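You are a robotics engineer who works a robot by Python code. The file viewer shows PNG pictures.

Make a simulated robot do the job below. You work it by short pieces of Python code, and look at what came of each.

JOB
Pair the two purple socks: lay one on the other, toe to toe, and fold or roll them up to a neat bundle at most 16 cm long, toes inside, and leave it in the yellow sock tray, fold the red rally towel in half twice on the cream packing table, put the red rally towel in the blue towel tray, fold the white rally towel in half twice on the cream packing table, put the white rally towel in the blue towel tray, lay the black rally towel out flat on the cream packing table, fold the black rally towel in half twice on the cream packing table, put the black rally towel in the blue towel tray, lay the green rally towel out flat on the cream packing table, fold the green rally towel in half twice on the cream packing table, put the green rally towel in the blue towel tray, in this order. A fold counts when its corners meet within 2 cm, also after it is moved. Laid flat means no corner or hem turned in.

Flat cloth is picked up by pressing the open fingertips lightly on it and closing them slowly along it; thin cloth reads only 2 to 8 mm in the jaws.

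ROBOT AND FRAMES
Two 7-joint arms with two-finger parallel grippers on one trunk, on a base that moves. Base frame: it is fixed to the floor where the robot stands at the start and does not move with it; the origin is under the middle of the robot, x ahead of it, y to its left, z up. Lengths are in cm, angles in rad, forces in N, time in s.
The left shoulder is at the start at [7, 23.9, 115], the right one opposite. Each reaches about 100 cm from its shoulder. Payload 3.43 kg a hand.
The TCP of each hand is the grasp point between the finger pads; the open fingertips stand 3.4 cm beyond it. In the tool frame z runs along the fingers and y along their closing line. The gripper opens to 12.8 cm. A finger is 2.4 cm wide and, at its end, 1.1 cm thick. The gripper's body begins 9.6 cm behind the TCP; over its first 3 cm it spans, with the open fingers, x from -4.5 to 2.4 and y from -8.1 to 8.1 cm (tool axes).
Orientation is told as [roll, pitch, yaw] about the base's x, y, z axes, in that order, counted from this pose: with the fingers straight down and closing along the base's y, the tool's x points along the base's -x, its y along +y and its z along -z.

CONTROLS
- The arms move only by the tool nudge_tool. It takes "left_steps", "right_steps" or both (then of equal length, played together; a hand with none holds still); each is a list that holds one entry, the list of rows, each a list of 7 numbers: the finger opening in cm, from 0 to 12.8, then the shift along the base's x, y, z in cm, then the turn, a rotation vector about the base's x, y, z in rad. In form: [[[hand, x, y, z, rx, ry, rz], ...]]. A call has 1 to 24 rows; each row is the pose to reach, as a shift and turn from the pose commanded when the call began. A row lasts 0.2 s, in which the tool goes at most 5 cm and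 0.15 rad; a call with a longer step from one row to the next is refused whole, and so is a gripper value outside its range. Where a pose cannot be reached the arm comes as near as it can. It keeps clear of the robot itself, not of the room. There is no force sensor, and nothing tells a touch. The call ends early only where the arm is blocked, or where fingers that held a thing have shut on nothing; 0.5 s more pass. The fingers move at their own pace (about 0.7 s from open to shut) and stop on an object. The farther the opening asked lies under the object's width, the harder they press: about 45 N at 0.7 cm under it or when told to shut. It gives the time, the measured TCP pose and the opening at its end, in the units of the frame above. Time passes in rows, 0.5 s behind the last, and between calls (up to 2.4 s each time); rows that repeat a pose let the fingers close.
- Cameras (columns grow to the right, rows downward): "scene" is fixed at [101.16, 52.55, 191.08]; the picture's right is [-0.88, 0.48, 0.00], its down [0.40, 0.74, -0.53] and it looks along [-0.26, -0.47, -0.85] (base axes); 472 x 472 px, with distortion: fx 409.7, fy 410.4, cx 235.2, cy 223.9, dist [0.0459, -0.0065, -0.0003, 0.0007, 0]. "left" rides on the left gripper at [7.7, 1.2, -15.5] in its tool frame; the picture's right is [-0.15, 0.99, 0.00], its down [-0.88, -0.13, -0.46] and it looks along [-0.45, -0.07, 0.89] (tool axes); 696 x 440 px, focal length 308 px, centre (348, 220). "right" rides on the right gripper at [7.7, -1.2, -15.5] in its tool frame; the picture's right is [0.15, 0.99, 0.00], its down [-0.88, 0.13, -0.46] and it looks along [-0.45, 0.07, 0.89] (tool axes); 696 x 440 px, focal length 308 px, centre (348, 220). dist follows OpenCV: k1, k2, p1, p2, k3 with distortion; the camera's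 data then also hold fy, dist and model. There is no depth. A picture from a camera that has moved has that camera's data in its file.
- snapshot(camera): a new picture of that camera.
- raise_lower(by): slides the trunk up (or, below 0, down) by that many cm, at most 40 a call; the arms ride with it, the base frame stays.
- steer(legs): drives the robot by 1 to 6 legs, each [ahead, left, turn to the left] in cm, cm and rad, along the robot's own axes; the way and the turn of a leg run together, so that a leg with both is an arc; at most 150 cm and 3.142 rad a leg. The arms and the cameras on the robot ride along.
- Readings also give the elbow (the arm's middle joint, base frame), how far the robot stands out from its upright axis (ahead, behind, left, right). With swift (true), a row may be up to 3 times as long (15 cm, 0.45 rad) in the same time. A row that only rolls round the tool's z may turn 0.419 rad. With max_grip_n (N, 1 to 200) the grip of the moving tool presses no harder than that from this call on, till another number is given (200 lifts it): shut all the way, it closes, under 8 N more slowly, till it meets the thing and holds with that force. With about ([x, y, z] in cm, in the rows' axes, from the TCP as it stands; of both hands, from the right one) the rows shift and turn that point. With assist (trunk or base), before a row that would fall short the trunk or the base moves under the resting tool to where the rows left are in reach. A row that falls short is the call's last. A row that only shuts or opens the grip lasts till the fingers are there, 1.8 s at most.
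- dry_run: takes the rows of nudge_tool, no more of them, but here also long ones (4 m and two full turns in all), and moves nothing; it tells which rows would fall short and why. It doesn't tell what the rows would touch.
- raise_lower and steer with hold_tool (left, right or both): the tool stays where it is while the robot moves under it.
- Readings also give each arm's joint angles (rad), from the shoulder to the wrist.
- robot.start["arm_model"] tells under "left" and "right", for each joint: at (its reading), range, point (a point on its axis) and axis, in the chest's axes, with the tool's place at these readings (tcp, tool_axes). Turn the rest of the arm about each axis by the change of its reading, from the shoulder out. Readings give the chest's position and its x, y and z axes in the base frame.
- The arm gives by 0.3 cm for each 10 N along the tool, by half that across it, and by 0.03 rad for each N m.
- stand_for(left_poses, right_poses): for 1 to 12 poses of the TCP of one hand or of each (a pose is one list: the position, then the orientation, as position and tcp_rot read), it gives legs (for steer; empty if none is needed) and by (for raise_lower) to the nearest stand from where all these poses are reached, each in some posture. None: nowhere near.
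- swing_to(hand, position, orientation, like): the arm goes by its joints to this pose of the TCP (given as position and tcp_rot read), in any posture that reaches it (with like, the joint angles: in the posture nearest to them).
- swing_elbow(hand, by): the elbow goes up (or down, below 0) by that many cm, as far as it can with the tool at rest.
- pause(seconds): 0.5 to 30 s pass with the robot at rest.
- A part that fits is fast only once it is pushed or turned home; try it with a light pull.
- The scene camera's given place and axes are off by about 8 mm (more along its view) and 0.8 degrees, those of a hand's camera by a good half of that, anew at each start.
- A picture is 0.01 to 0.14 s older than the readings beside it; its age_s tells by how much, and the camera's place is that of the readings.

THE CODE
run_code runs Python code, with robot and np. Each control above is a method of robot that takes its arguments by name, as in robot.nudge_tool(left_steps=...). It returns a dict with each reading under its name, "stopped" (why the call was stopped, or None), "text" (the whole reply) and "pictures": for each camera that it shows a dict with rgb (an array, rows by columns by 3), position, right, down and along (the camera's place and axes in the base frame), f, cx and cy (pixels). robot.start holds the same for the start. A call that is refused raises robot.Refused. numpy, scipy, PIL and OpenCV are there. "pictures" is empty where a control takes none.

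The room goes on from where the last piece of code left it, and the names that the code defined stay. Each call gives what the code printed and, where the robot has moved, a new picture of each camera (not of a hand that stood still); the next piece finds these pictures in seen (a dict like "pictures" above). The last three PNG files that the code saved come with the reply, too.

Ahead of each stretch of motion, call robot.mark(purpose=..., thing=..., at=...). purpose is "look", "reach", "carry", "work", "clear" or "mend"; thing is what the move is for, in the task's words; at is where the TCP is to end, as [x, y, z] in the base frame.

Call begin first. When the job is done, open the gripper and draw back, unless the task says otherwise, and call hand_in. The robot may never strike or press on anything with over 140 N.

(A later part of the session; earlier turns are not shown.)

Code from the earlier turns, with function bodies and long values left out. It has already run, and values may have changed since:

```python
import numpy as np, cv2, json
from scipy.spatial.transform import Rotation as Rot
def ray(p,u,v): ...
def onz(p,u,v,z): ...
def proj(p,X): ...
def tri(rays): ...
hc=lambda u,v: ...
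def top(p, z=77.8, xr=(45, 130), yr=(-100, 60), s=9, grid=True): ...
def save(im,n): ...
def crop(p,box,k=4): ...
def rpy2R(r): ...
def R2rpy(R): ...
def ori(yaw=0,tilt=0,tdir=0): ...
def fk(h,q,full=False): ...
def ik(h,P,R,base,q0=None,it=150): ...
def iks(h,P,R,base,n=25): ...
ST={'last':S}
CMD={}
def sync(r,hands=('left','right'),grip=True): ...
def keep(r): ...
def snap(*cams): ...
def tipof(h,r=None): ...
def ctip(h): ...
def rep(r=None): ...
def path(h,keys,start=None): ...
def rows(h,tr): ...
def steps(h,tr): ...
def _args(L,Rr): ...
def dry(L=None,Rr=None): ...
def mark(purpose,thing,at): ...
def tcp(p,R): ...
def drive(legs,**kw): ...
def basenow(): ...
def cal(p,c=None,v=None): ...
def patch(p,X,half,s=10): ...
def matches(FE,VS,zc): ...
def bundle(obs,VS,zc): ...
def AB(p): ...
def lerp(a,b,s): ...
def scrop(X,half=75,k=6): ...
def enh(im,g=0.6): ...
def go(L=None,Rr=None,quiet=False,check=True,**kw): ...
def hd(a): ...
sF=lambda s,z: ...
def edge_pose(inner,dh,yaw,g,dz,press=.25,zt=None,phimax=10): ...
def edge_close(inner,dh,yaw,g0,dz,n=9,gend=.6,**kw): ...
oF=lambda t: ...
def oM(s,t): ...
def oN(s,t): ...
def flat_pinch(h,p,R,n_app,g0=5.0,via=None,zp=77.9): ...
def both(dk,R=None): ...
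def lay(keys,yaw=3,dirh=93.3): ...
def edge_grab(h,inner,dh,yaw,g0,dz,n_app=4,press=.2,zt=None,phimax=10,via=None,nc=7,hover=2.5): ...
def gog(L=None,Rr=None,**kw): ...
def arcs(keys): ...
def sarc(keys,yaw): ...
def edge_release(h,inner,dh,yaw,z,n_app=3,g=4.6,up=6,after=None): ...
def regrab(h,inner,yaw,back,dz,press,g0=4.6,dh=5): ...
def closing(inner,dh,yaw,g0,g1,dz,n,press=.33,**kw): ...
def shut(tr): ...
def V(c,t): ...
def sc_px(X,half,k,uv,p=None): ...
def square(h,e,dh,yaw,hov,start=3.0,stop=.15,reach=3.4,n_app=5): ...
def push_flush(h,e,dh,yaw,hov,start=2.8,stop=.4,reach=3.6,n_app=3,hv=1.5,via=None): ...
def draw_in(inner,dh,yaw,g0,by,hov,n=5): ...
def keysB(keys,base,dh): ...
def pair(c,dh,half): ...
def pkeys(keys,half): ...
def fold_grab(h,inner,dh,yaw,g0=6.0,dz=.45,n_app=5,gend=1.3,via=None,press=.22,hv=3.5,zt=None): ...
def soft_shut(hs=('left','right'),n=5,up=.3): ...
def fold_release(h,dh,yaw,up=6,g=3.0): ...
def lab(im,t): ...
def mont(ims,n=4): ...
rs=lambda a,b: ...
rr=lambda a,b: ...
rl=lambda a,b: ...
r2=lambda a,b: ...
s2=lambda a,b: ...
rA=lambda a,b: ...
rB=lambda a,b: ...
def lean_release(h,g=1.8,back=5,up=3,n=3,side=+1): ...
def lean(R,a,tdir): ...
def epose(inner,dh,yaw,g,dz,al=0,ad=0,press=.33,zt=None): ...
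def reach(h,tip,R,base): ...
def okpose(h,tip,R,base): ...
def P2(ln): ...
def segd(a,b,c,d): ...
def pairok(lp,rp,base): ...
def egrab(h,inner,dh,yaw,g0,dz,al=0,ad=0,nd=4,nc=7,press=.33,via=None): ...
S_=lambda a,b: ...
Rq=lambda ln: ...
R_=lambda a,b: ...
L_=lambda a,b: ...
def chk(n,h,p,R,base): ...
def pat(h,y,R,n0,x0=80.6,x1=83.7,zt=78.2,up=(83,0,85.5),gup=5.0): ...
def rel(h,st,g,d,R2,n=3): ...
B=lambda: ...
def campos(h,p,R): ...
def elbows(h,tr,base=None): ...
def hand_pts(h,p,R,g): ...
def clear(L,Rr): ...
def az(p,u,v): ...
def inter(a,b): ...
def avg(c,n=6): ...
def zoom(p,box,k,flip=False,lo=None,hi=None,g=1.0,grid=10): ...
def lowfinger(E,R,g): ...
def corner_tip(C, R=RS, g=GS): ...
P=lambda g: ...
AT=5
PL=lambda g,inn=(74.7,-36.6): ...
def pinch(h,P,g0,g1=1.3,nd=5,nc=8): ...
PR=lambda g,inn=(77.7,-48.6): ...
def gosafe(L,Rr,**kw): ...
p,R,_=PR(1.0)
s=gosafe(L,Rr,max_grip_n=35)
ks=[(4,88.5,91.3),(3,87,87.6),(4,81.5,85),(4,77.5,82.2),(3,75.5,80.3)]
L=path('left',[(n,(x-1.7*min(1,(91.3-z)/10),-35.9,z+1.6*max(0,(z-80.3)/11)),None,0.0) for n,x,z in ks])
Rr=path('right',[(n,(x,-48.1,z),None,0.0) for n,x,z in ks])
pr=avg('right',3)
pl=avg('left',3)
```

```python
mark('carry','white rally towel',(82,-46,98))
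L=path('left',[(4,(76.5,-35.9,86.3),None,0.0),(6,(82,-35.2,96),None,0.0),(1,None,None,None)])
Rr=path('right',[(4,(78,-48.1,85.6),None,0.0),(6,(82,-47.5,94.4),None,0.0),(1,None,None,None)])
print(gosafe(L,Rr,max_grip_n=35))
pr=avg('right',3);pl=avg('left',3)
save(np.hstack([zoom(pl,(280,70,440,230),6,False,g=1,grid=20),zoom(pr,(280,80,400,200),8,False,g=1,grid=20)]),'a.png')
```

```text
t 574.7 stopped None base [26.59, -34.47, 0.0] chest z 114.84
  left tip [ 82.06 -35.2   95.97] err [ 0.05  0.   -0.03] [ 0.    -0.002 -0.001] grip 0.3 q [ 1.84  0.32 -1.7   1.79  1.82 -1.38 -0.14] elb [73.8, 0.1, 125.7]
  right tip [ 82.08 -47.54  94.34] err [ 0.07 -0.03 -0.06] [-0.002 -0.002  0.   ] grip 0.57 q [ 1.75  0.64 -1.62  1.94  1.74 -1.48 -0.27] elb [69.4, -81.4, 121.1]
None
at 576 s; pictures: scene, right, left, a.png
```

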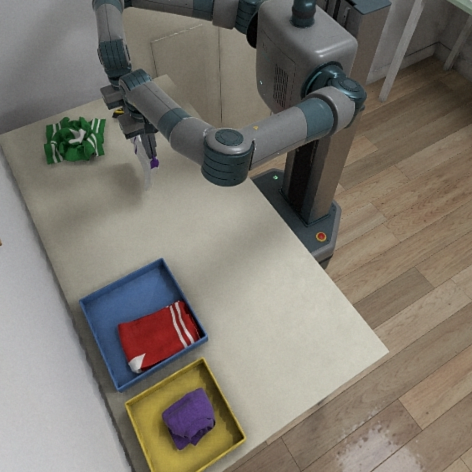

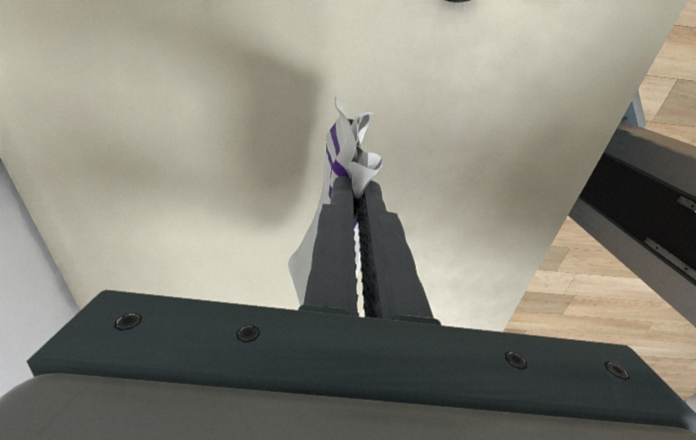

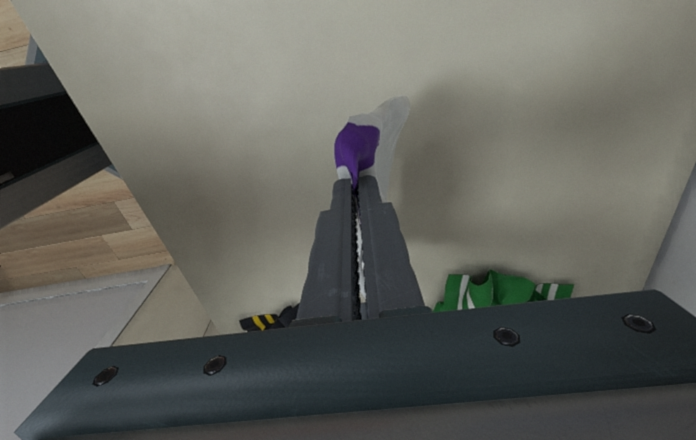

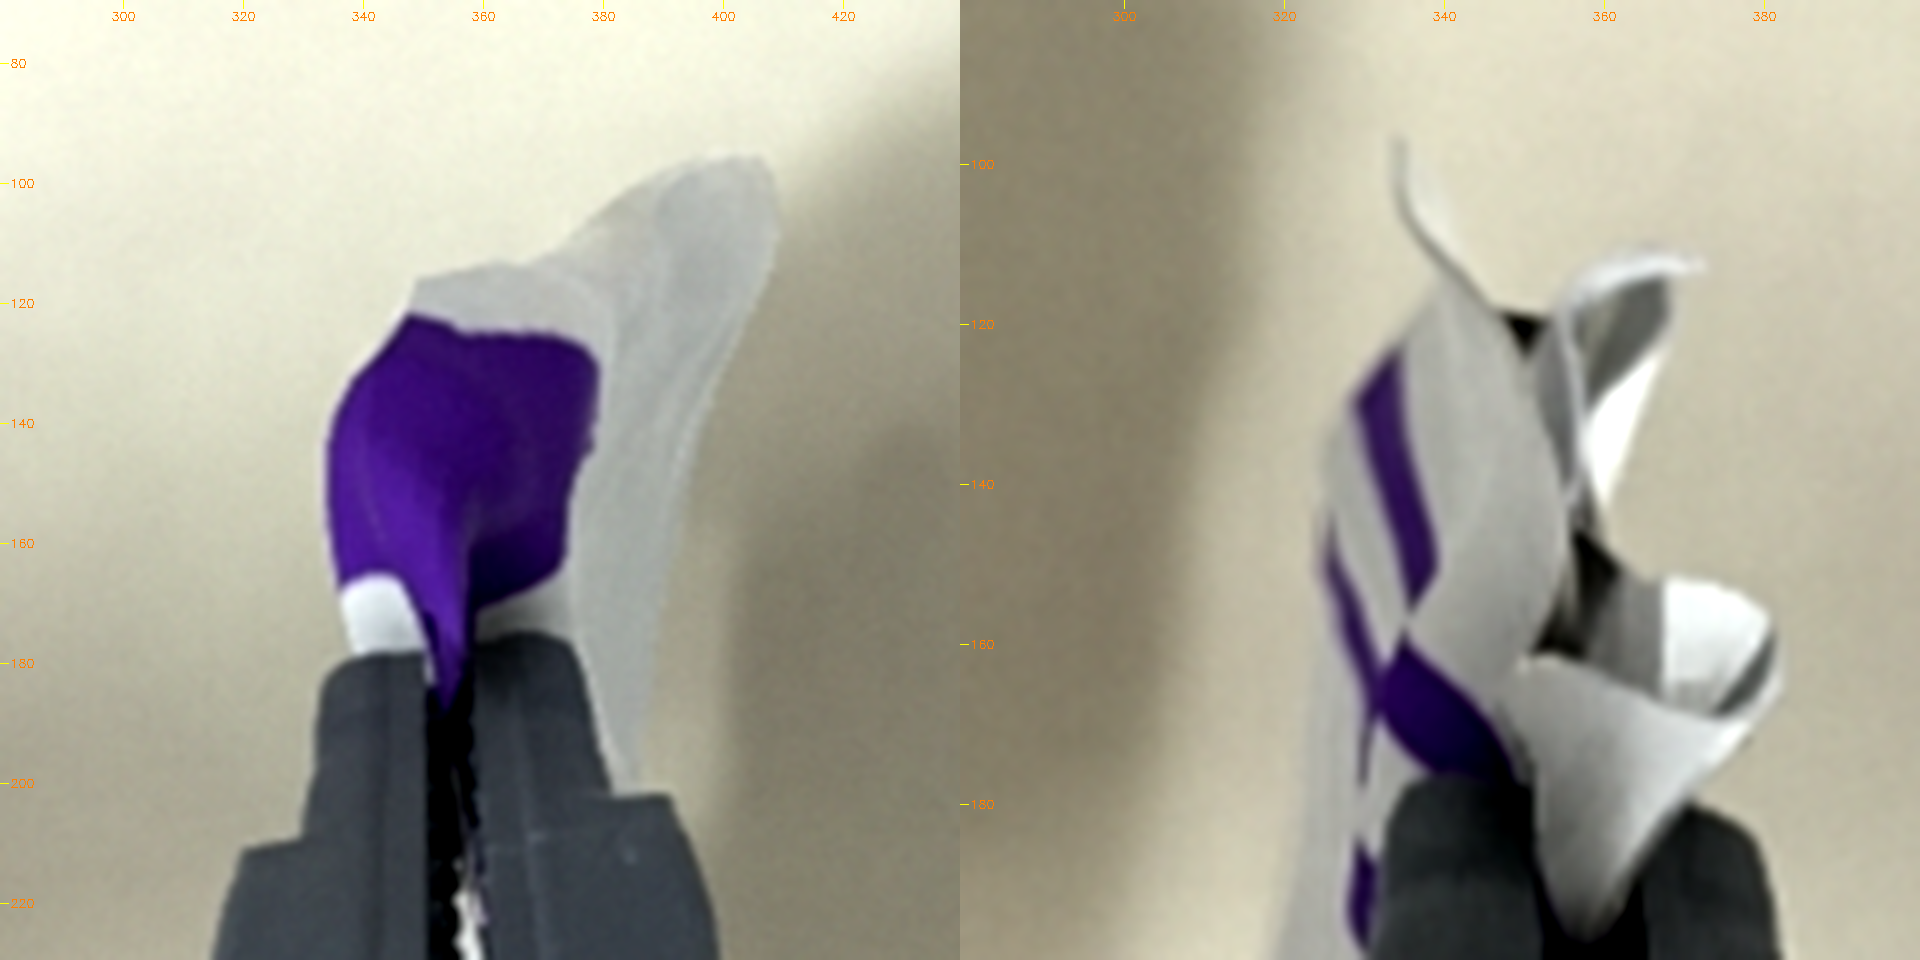

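```python
print(onz(cal(pl),405,97,84).round(1),onz(cal(pr),334,97,85.5).round(1),onz(cal(pr),372,112,86).round(1))
def rigid(c0,c1,ang,n,phi=0,ease=True):
    """both hands turn about a vertical axis through c (moving c0->c1), and lean forward by phi at the end"""
    out={}
    for h in ('left','right'):
        p0=ctip(h);R0=CMD[h][1];tr=[]
        for i in range(1,n+1):
            s=i/n;s=(s*s*(3-2*s)*.6+.4*s) if ease else s
            Z=Rot.from_euler('z',ang*s,degrees=True).as_matrix()
            c=np.array(c0)+(np.array(c1)-np.array(c0))*s
            tr.append((c+Z@(p0-np.array(c0)),lean(Z@R0,phi*s,0),CMD[h][2]))
        out[h]=tr
    return out['left'],out['right']
c0=(ctip('left')+ctip('right'))/2
L,Rr=rigid(c0,(104.3-7.4,-14-20.5,c0[2]-1.5),-88,16,7)
print(steps('left',L),steps('right',Rr),L[-1][0],Rr[-1][0],min(clear(L,Rr)))
base2=(34,-14,0,114.8)
for nm,dy,dz in (('a',0,0),('b',9.5,-9),('c',18,-12.5)):
    print(chk(nm,'left',L[-1][0]+[7.4,20.5+dy,dz],L[-1][1],base2),chk(nm,'right',Rr[-1][0]+[7.4,20.5+dy,dz],Rr[-1][1],base2))
mark('carry','white rally towel',(104,-14,97))
print(gosafe(L,Rr,max_grip_n=35))
drive([[7.4,20.5,0]])
pr=avg('right',3);pl=avg('left',3);snap('scene')
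save(np.hstack([zoom(pl,(200,20,500,300),3,False,g=1,grid=20),zoom(pr,(200,20,500,300),3,False,g=1,grid=20)]),'a.png')
save(enh(scrop((104,-10,86),50,9),.8),'b.png')
```

```text
[ 87.6 -32.2  84. ] [ 84.2 -51.6  85.5] [ 80.9 -50.9  86. ]
(np.float64(1.81), 0.125) (np.float64(1.39), 0.125) [103.04625359 -34.2853681   94.5       ] [ 90.75374641 -34.7146319   92.9       ] 5.7
a 0.43 a 0.59
b 0.58 b 0.45
c 0.60 c 0.24
t 579.4 stopped None base [26.59, -34.47, 0.0] chest z 114.87
  left tip [103.11 -34.24  94.42] err [ 0.05  0.05 -0.08] [ 0.    -0.002  0.002] grip 0.3 q [ 1.71  0.05 -1.66  0.87  1.7  -1.57 -2.29] elb [76.2, -11.8, 120.4]
  right tip [ 90.79 -34.71  92.84] err [ 0.04 -0.01 -0.06] [0.001 0.003 0.005] grip 0.54 q [ 1.78  0.28 -1.73  1.68  1.55 -1.41  1.36] elb [74.9, -67.0, 122.9]
None
t 582.1 stopped None base [34.11, -14.05, 0.003] chest z 114.87
  left tip [110.57 -13.78  94.45] err [0. 0. 0.] [0. 0. 0.] grip 0.3 q [ 1.7   0.04 -1.66  0.86  1.7  -1.57 -2.3 ] elb [83.6, 8.6, 120.4]
  right tip [ 98.27 -14.21  92.85] err [0. 0. 0.] [0. 0. 0.] grip 0.54 q [ 1.78  0.27 -1.73  1.67  1.55 -1.41  1.37] elb [82.4, -46.4, 123.0]
at 583 s; pictures: scene, right, left, a.png, b.png
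```

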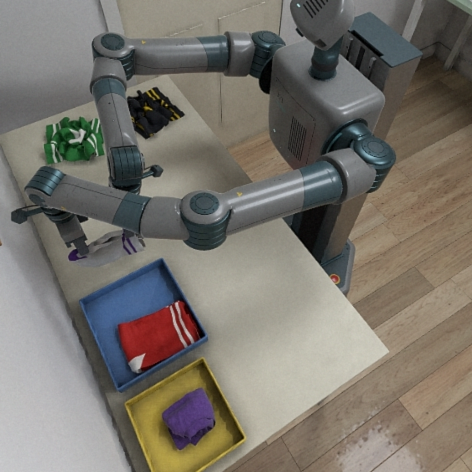

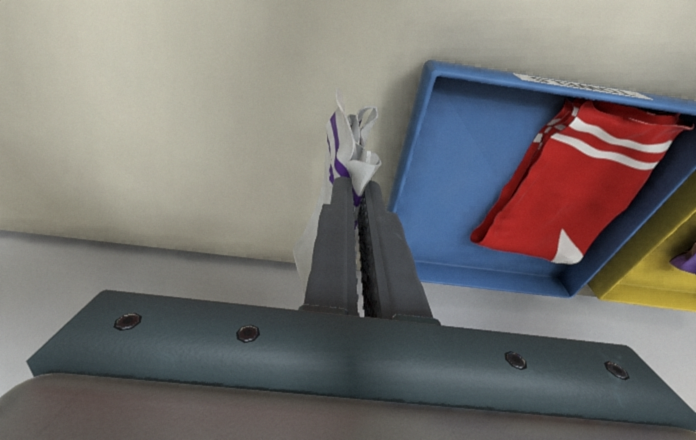

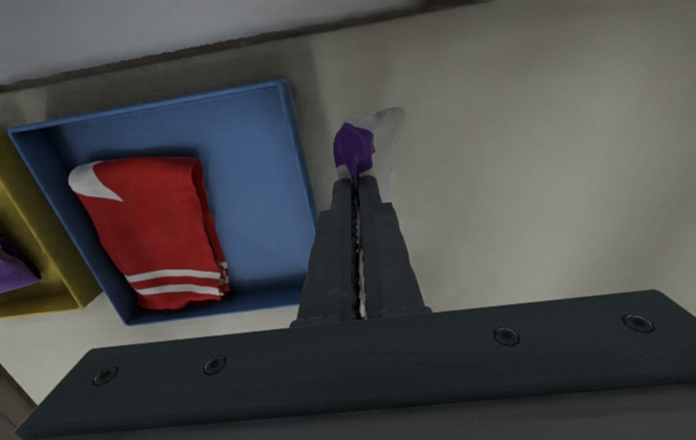

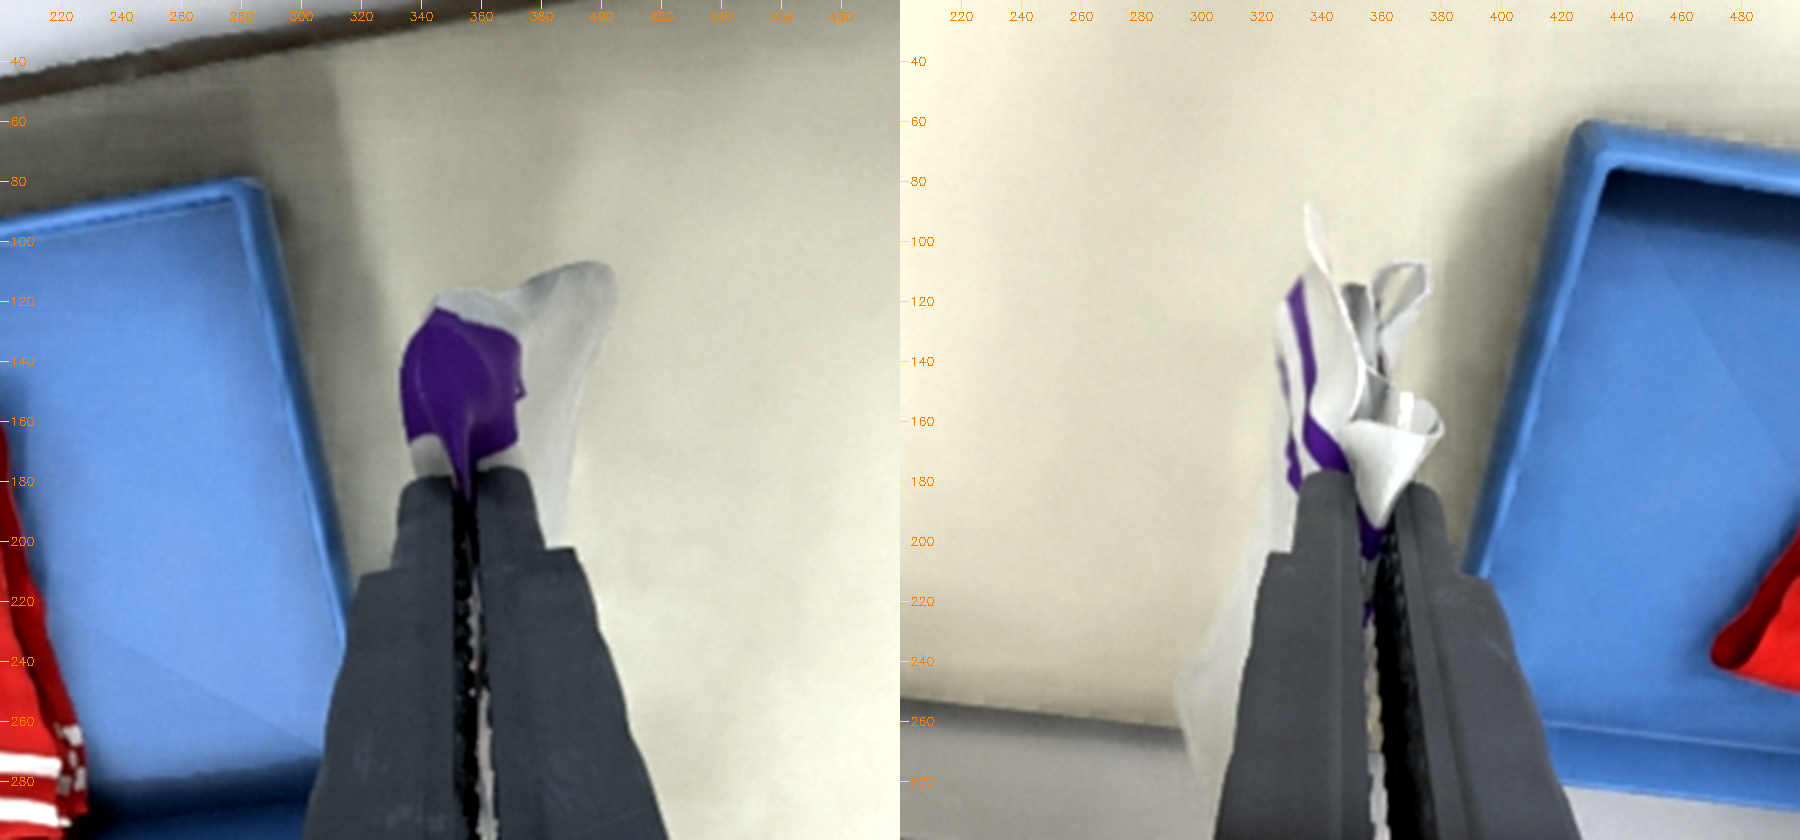

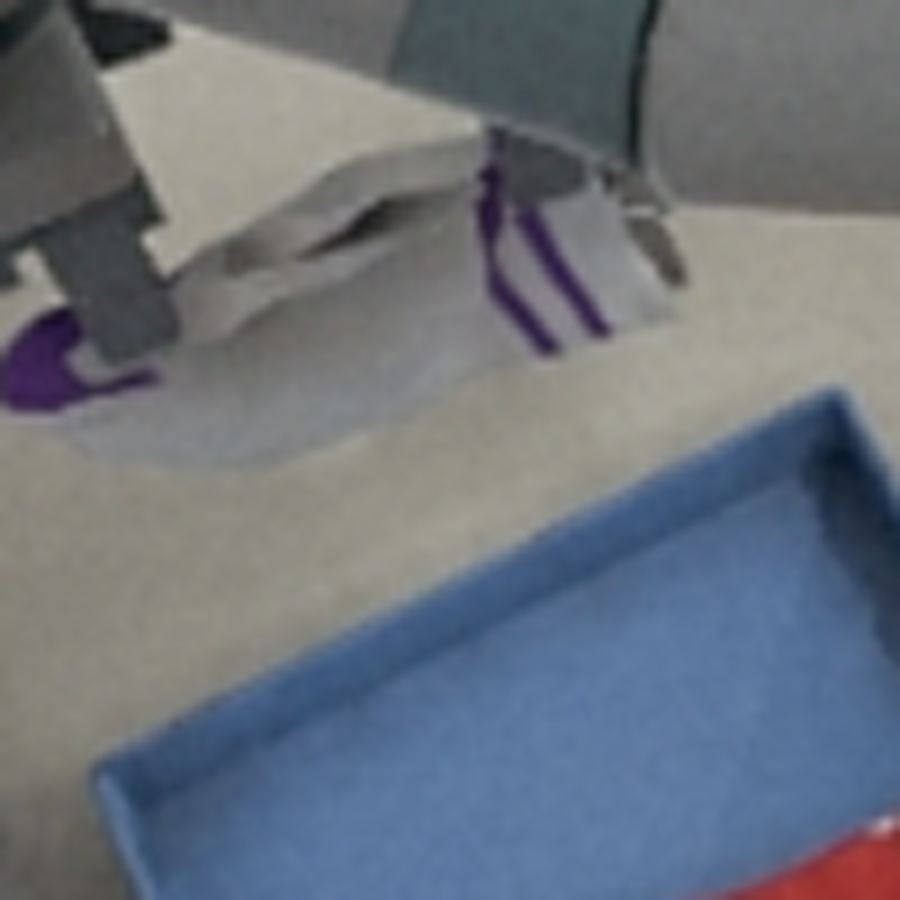

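```python
cl,cr,cs=cal(pl),cal(pr),cal(ST['scene'])
u0,v0=proj(cs,(104,-10,86));u0=int(u0)-50;v0=int(v0)-50
S=lambda x,y:(u0+x/9-.5,v0+y/9-.5)
print('C2',tri([ray(cr,374,108),ray(cs,*S(678,318))]),'C1',tri([ray(cr,335,88),ray(cs,*S(682,282))]))
print('fold end',tri([ray(cl,400,108),ray(cs,*S(50,430))]), onz(cl,400,108,82).round(1))
print('tray',onz(cr,437,75,82.3).round(1),onz(cl,279,86,82.3).round(1),'wall',onz(cl,400,8,78).round(1),onz(cl,100,72,78).round(1))
save(enh(top(cr,79.3,xr=(88,108),yr=(-10,20),s=36),.7),'a.png')
save(zoom(pr,(520,85,620,160),10,False,g=.7),'b.png')
```

```text
C2 (array([ 95.91254297, -12.99074511,  83.31848712]), [0.1, 0.1]) C1 (array([ 95.44890323, -16.3881029 ,  80.17955621]), [0.3, 0.3])
fold end (array([114.8278852 , -18.19421148,  84.80760499]), [0.34, 0.34]) [114.2 -18.8  82. ]
tray [92.5 -8.4 82.3] [117.4  -7.7  82.3] wall [122.8 -19.7  78. ] [120.9  11.2  78. ]
at 583 s; pictures: a.png, b.png
```

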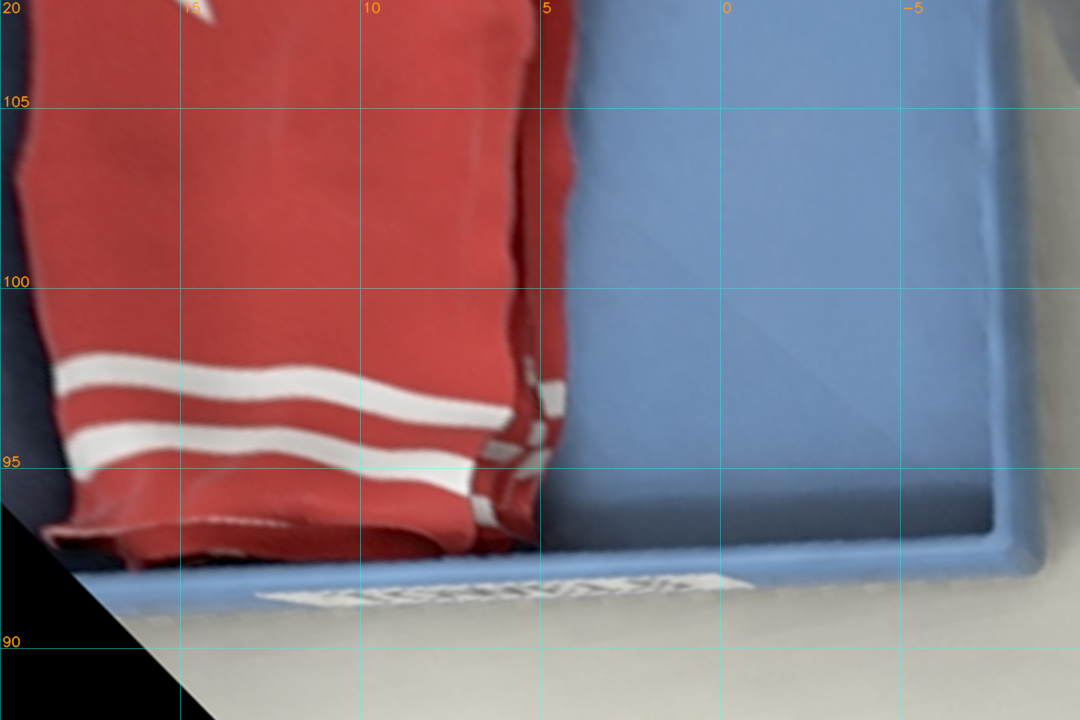

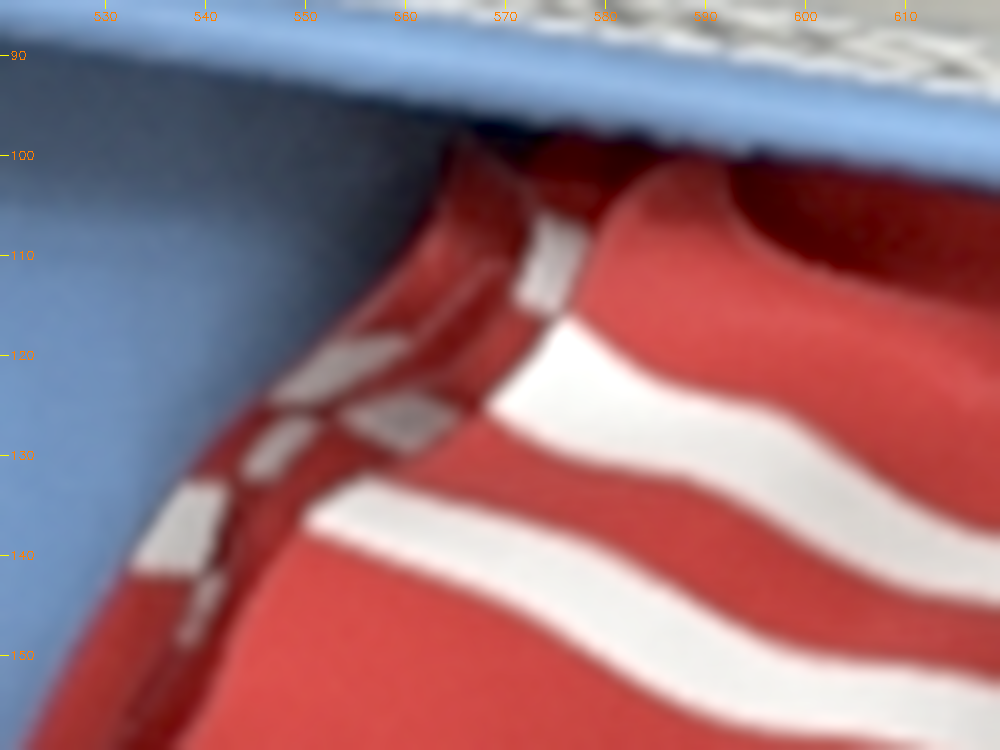

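```python
mark('carry','white rally towel',(98.3,1.6,84.2))
ks=[(4,-12,89.2,.5,1.7),(4,-6.5,88.2,1.0,1.9),(3,-3.9,86,1.8,2.1),(3,-1.8,83.3,2.6,2.3),(5,1.7,80.8,3.2,2.3)]
L=path('left',[(n,(110.8-.06*(y+14),y+dy,z+dz),None,0.0) for n,y,z,dy,dz in ks])
Rr=path('right',[(n,(98.6,y,z),None,0.0) for n,y,z,dy,dz in ks])
print(min(clear(L,Rr)),L[-1][0],np.linalg.norm(L[-1][0]-Rr[-1][0]),np.linalg.norm(ctip('left')-ctip('right')))
print(gosafe(L,Rr,max_grip_n=35))
pr=avg('right',3);pl=avg('left',3);snap('scene')
save(zoom(pr,(180,70,420,240),5,False,g=1,grid=20),'a.png')
save(np.hstack([enh(top(cal(pl),79.2,xr=(88,120),yr=(-12,14),s=28),.8),enh(top(cal(pr),79.2,xr=(88,120),yr=(-12,14),s=28),1.0)]),'b.png')
```

```text
5.0 [109.858   4.9    83.1  ] 11.927806336456003 12.414896892229098
t 588.4 stopped None base [34.11, -14.05, 0.003] chest z 114.89
  left tip [109.85   4.88  83.11] err [-0.01 -0.01  0.01] [-0.002 -0.    -0.   ] grip 0.3 q [ 1.57  0.43 -1.71  1.17  1.6  -1.42 -2.37] elb [81.3, 24.8, 114.5]
  right tip [98.58  1.66 80.74] err [-0.02 -0.03 -0.06] [-0.002 -0.    -0.   ] grip 0.54 q [ 1.58 -0.11 -1.8   1.29  1.43 -1.32  1.4 ] elb [83.3, -30.2, 114.59]
None
at 588 s; pictures: scene, right, left, a.png, b.png
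```

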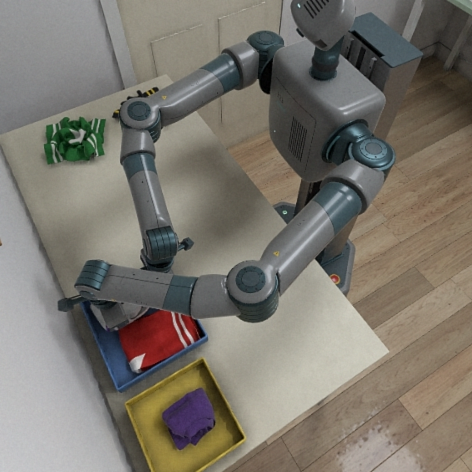

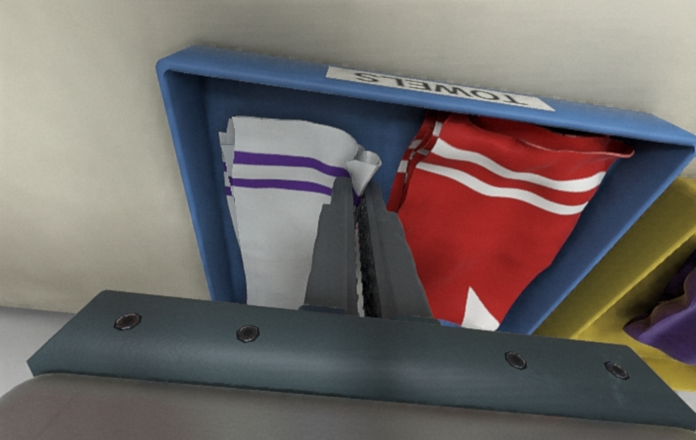

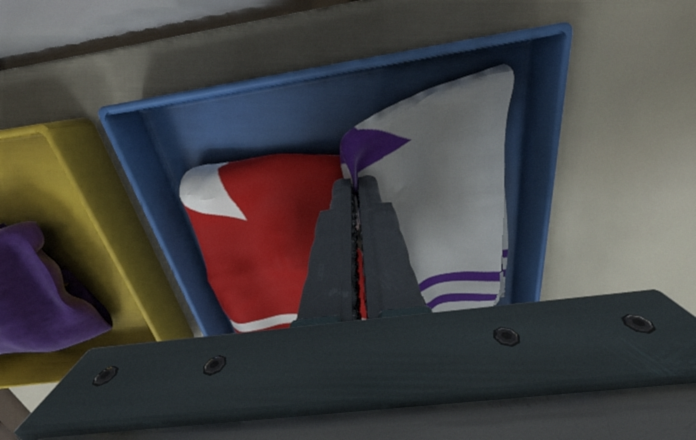

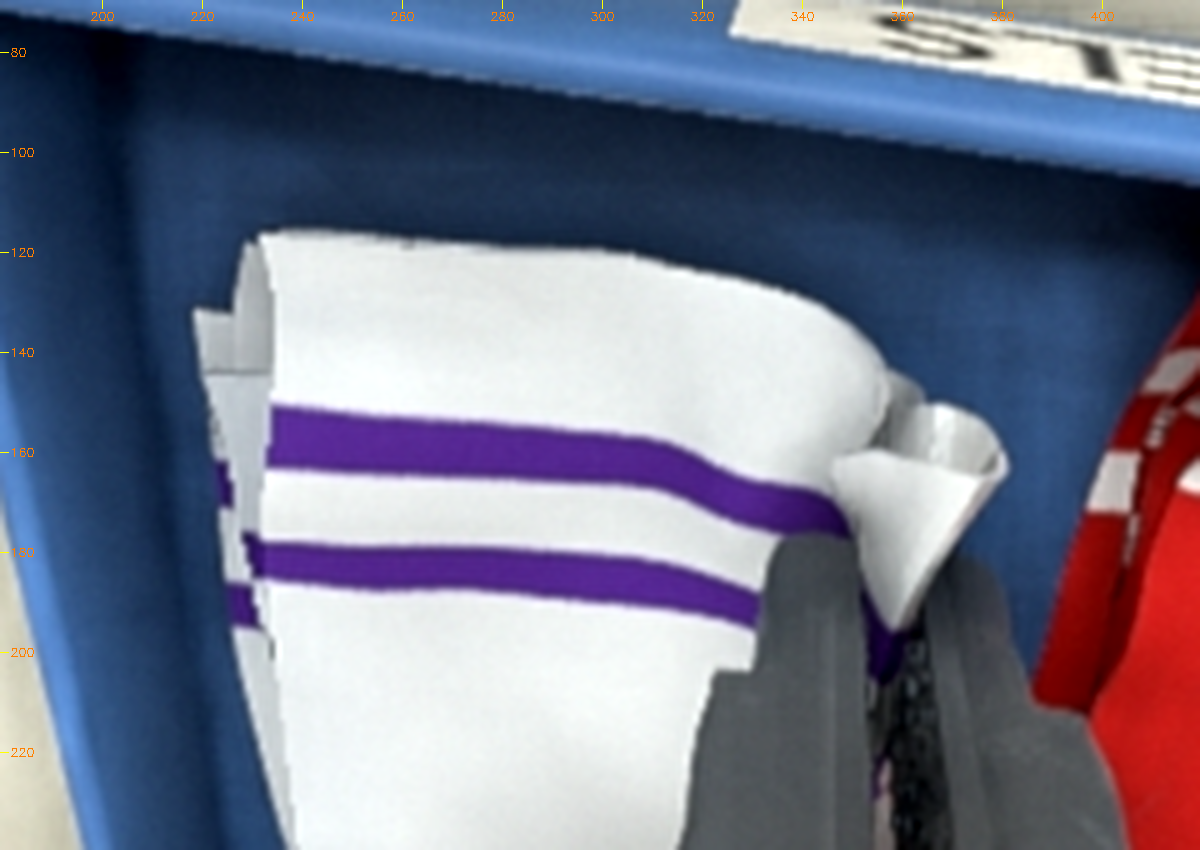

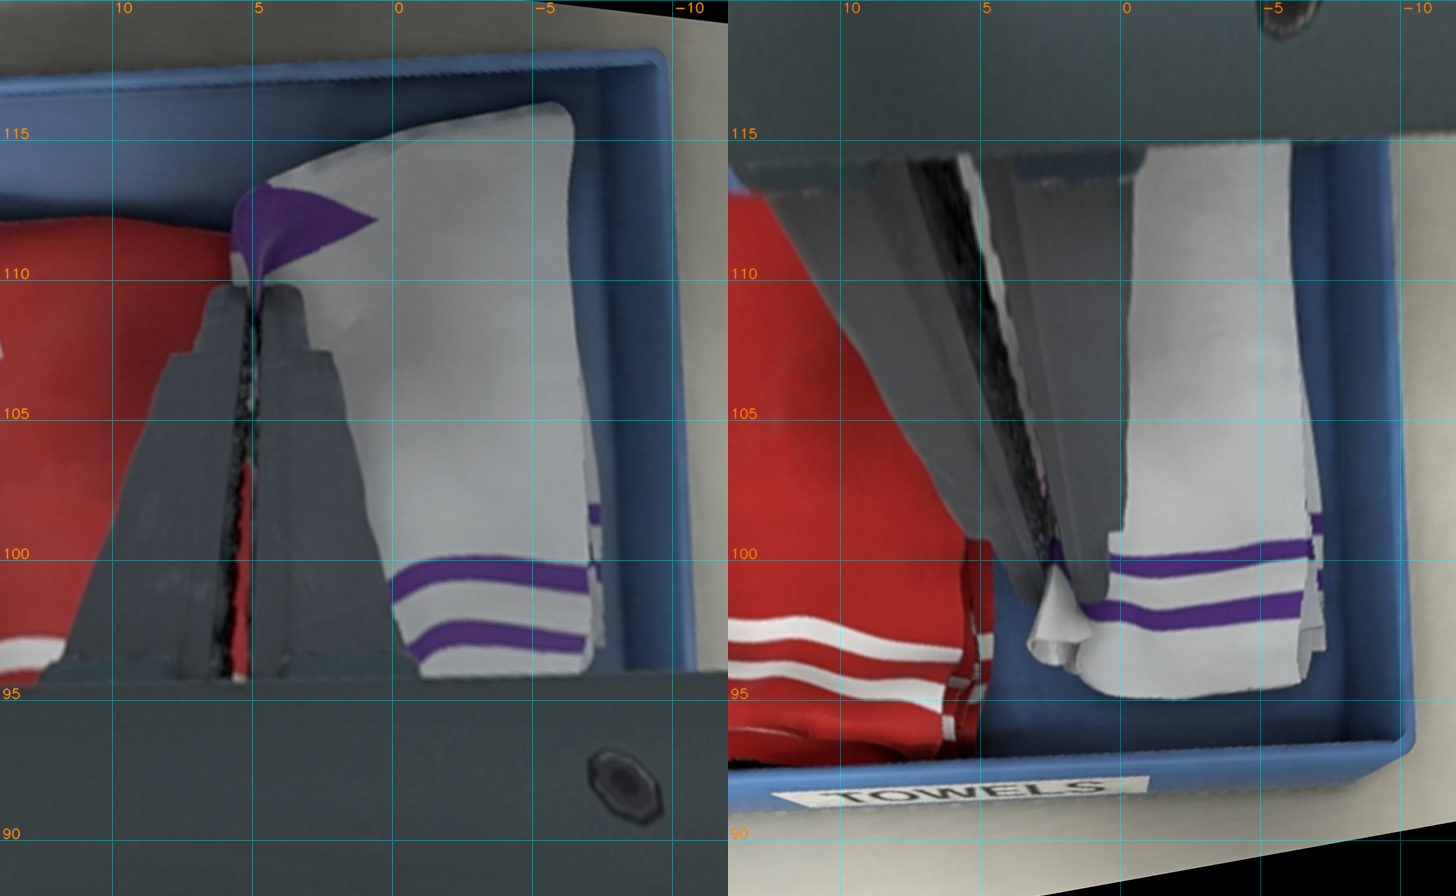

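```python
mark('clear','white rally towel',(111,4,95))
pL=ctip('left')
L=path('left',[(2,pL+[.3,.3,-.4],None,0.0),(3,None,None,2.6),(5,(111.5,4,91),None,4.0)])
go(L,None,quiet=True) if False else print(gosafe(L,None))
pr=avg('right',2);A0=zoom(pr,(200,90,400,220),5,False,g=1,grid=20)
mark('work','white rally towel',(100,2.2,84))
pR=ctip('right')
Rr=path('right',[(5,pR+[1.5,.5,-.2],None,0.0)])
print(clear(None,Rr))
print(gosafe(None,Rr,max_grip_n=35))
pr=avg('right',3);pl=avg('left',3)
save(np.vstack([A0,zoom(pr,(200,70,400,200),5,False,g=1,grid=20)]),'a.png')
save(np.hstack([enh(top(cal(pl),79.2,xr=(88,120),yr=(-12,14),s=28),.8),enh(top(cal(pr),79.2,xr=(88,120),yr=(-12,14),s=28),1.0)]),'b.png')
```

```text
t 591.4 stopped None base [34.11, -14.05, 0.003] chest z 114.87
  left tip [111.47   3.95  91.01] err [-0.02 -0.05  0.01] [-0.     0.003  0.   ] grip 4.02 q [ 1.67  0.38 -1.68  1.07  1.67 -1.52 -2.42] elb [81.9, 22.7, 118.7]
  right tip [98.58  1.67 80.74] err [-0.02 -0.02 -0.06] [-0.002 -0.    -0.   ] grip 0.54 q [ 1.58 -0.11 -1.8   1.29  1.44 -1.32  1.4 ] elb [83.3, -30.2, 114.59]
None
[8.1, 7.8, 7.4, 7.1, 6.8]
t 592.7 stopped None base [34.11, -14.05, 0.003] chest z 114.88
  left tip [111.46   3.98  90.98] err [-0.03 -0.02 -0.02] [-0.     0.003  0.   ] grip 4.02 q [ 1.67  0.38 -1.68  1.07  1.66 -1.52 -2.42] elb [81.9, 22.7, 118.6]
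  right tip [100.04   2.16  80.57] err [-0.05 -0.03 -0.03] [-0.002  0.002 -0.   ] grip 0.54 q [ 1.57 -0.13 -1.79  1.21  1.44 -1.32  1.35] elb [83.1, -29.3, 114.1]
None
at 593 s; pictures: scene, right, left, a.png, b.png
```

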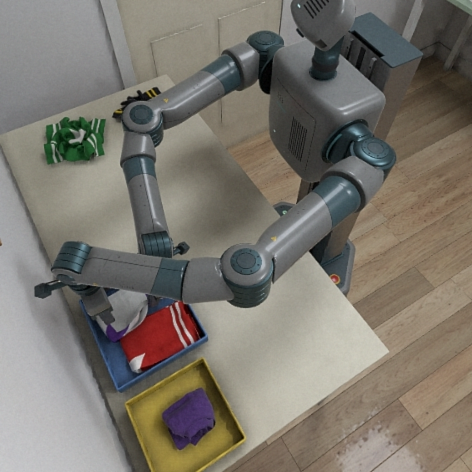

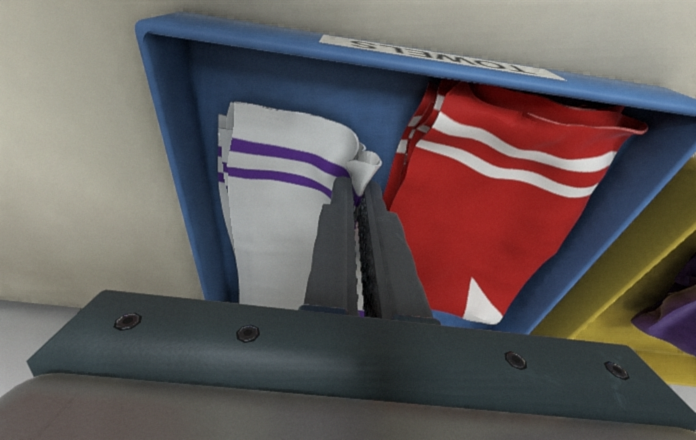

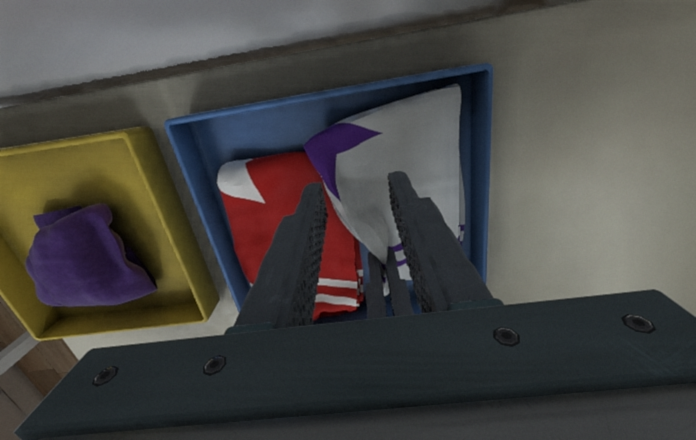

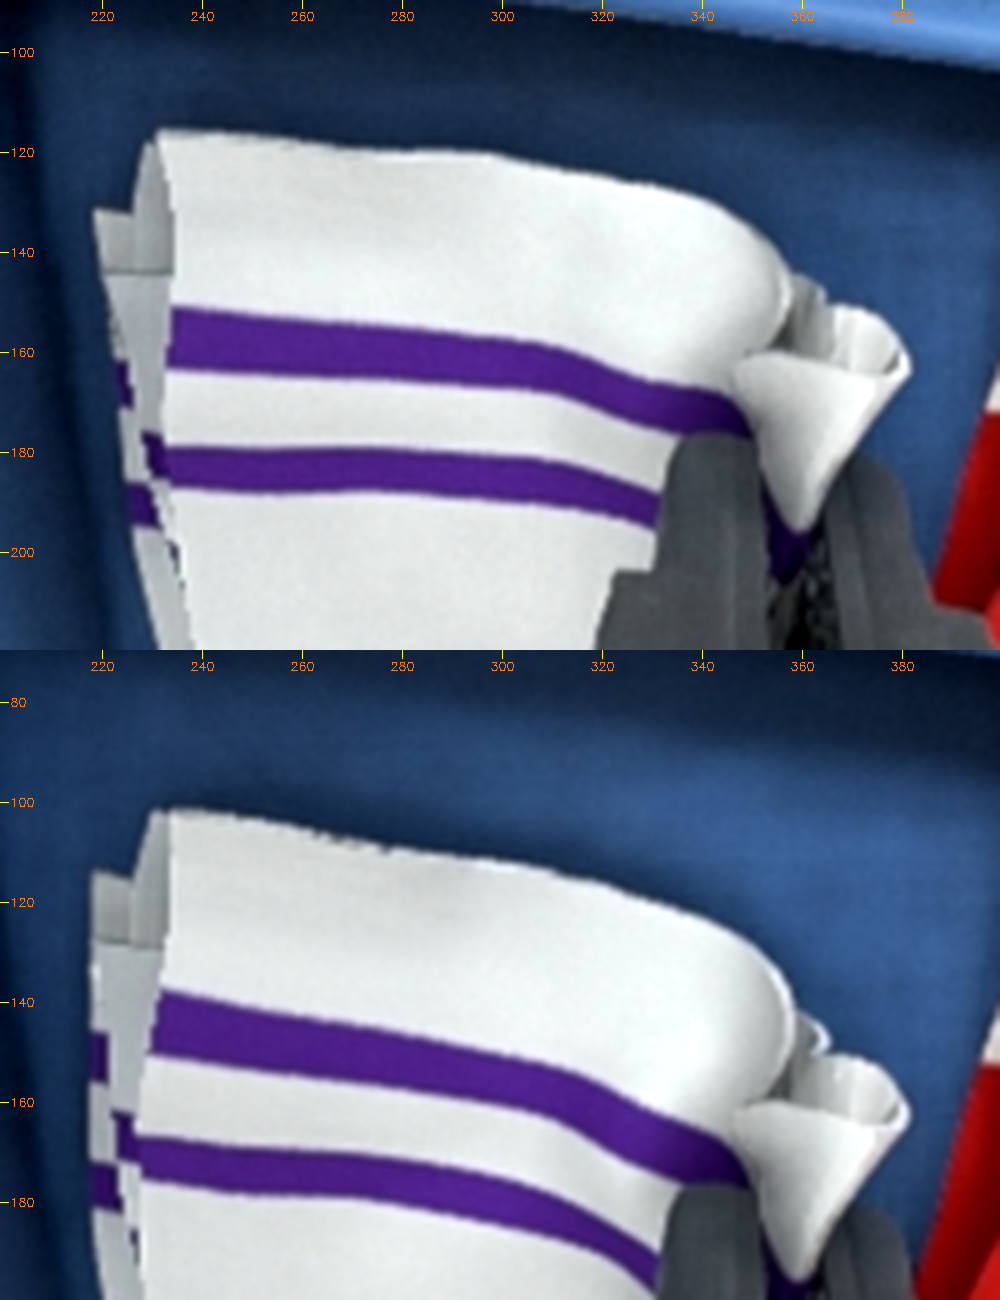

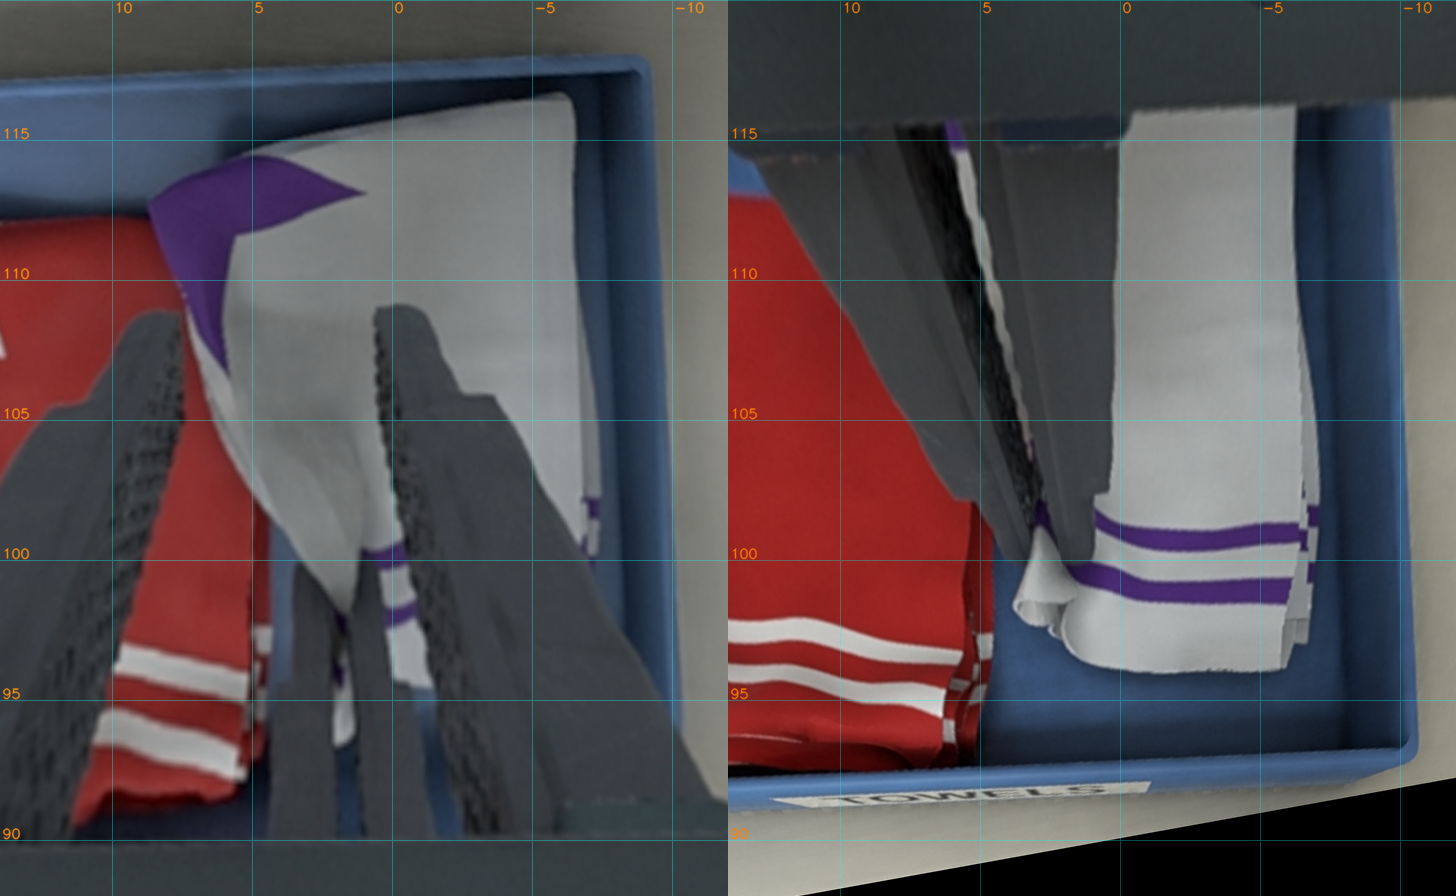

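```python
mark('work','white rally towel',(100,2.4,84.3))
pR=ctip('right')
Rr=path('right',[(5,pR+[-.2,.3,.3],lean(ori(-7),1,0),0.0)])
pL=ctip('left')
L=path('left',[(5,pL+[1,3,3],None,6.0)])
print(clear(L,Rr))
print(gosafe(L,Rr,max_grip_n=35))
pr=avg('right',3);pl=avg('left',3)
save(zoom(pr,(200,70,400,200),6,False,g=1,grid=20),'a.png')
save(np.hstack([enh(top(cal(pl),79.2,xr=(90,106),yr=(-11,6),s=50),.8),enh(top(cal(pr),79.2,xr=(90,106),yr=(-11,6),s=50),1.0)]),'b.png')
```

```text
[6.4, 5.8, 5.3, 4.7, 3.9]
t 594.3 stopped None base [34.11, -14.05, 0.003] chest z 114.88
  left tip [112.47   7.    94.04] err [-0.03 -0.01  0.04] [0.003 0.002 0.   ] grip 6.03 q [ 1.7   0.4  -1.66  1.01  1.67 -1.57 -2.5 ] elb [81.5, 23.4, 120.0]
  right tip [99.9   2.4  80.85] err [-0.   -0.1  -0.05] [-0.    -0.002  0.002] grip 0.54 q [ 1.53 -0.18 -1.72  0.98  1.59 -1.42  1.29] elb [82.6, -27.0, 112.8]
None
at 594 s; pictures: scene, right, left, a.png, b.png
```

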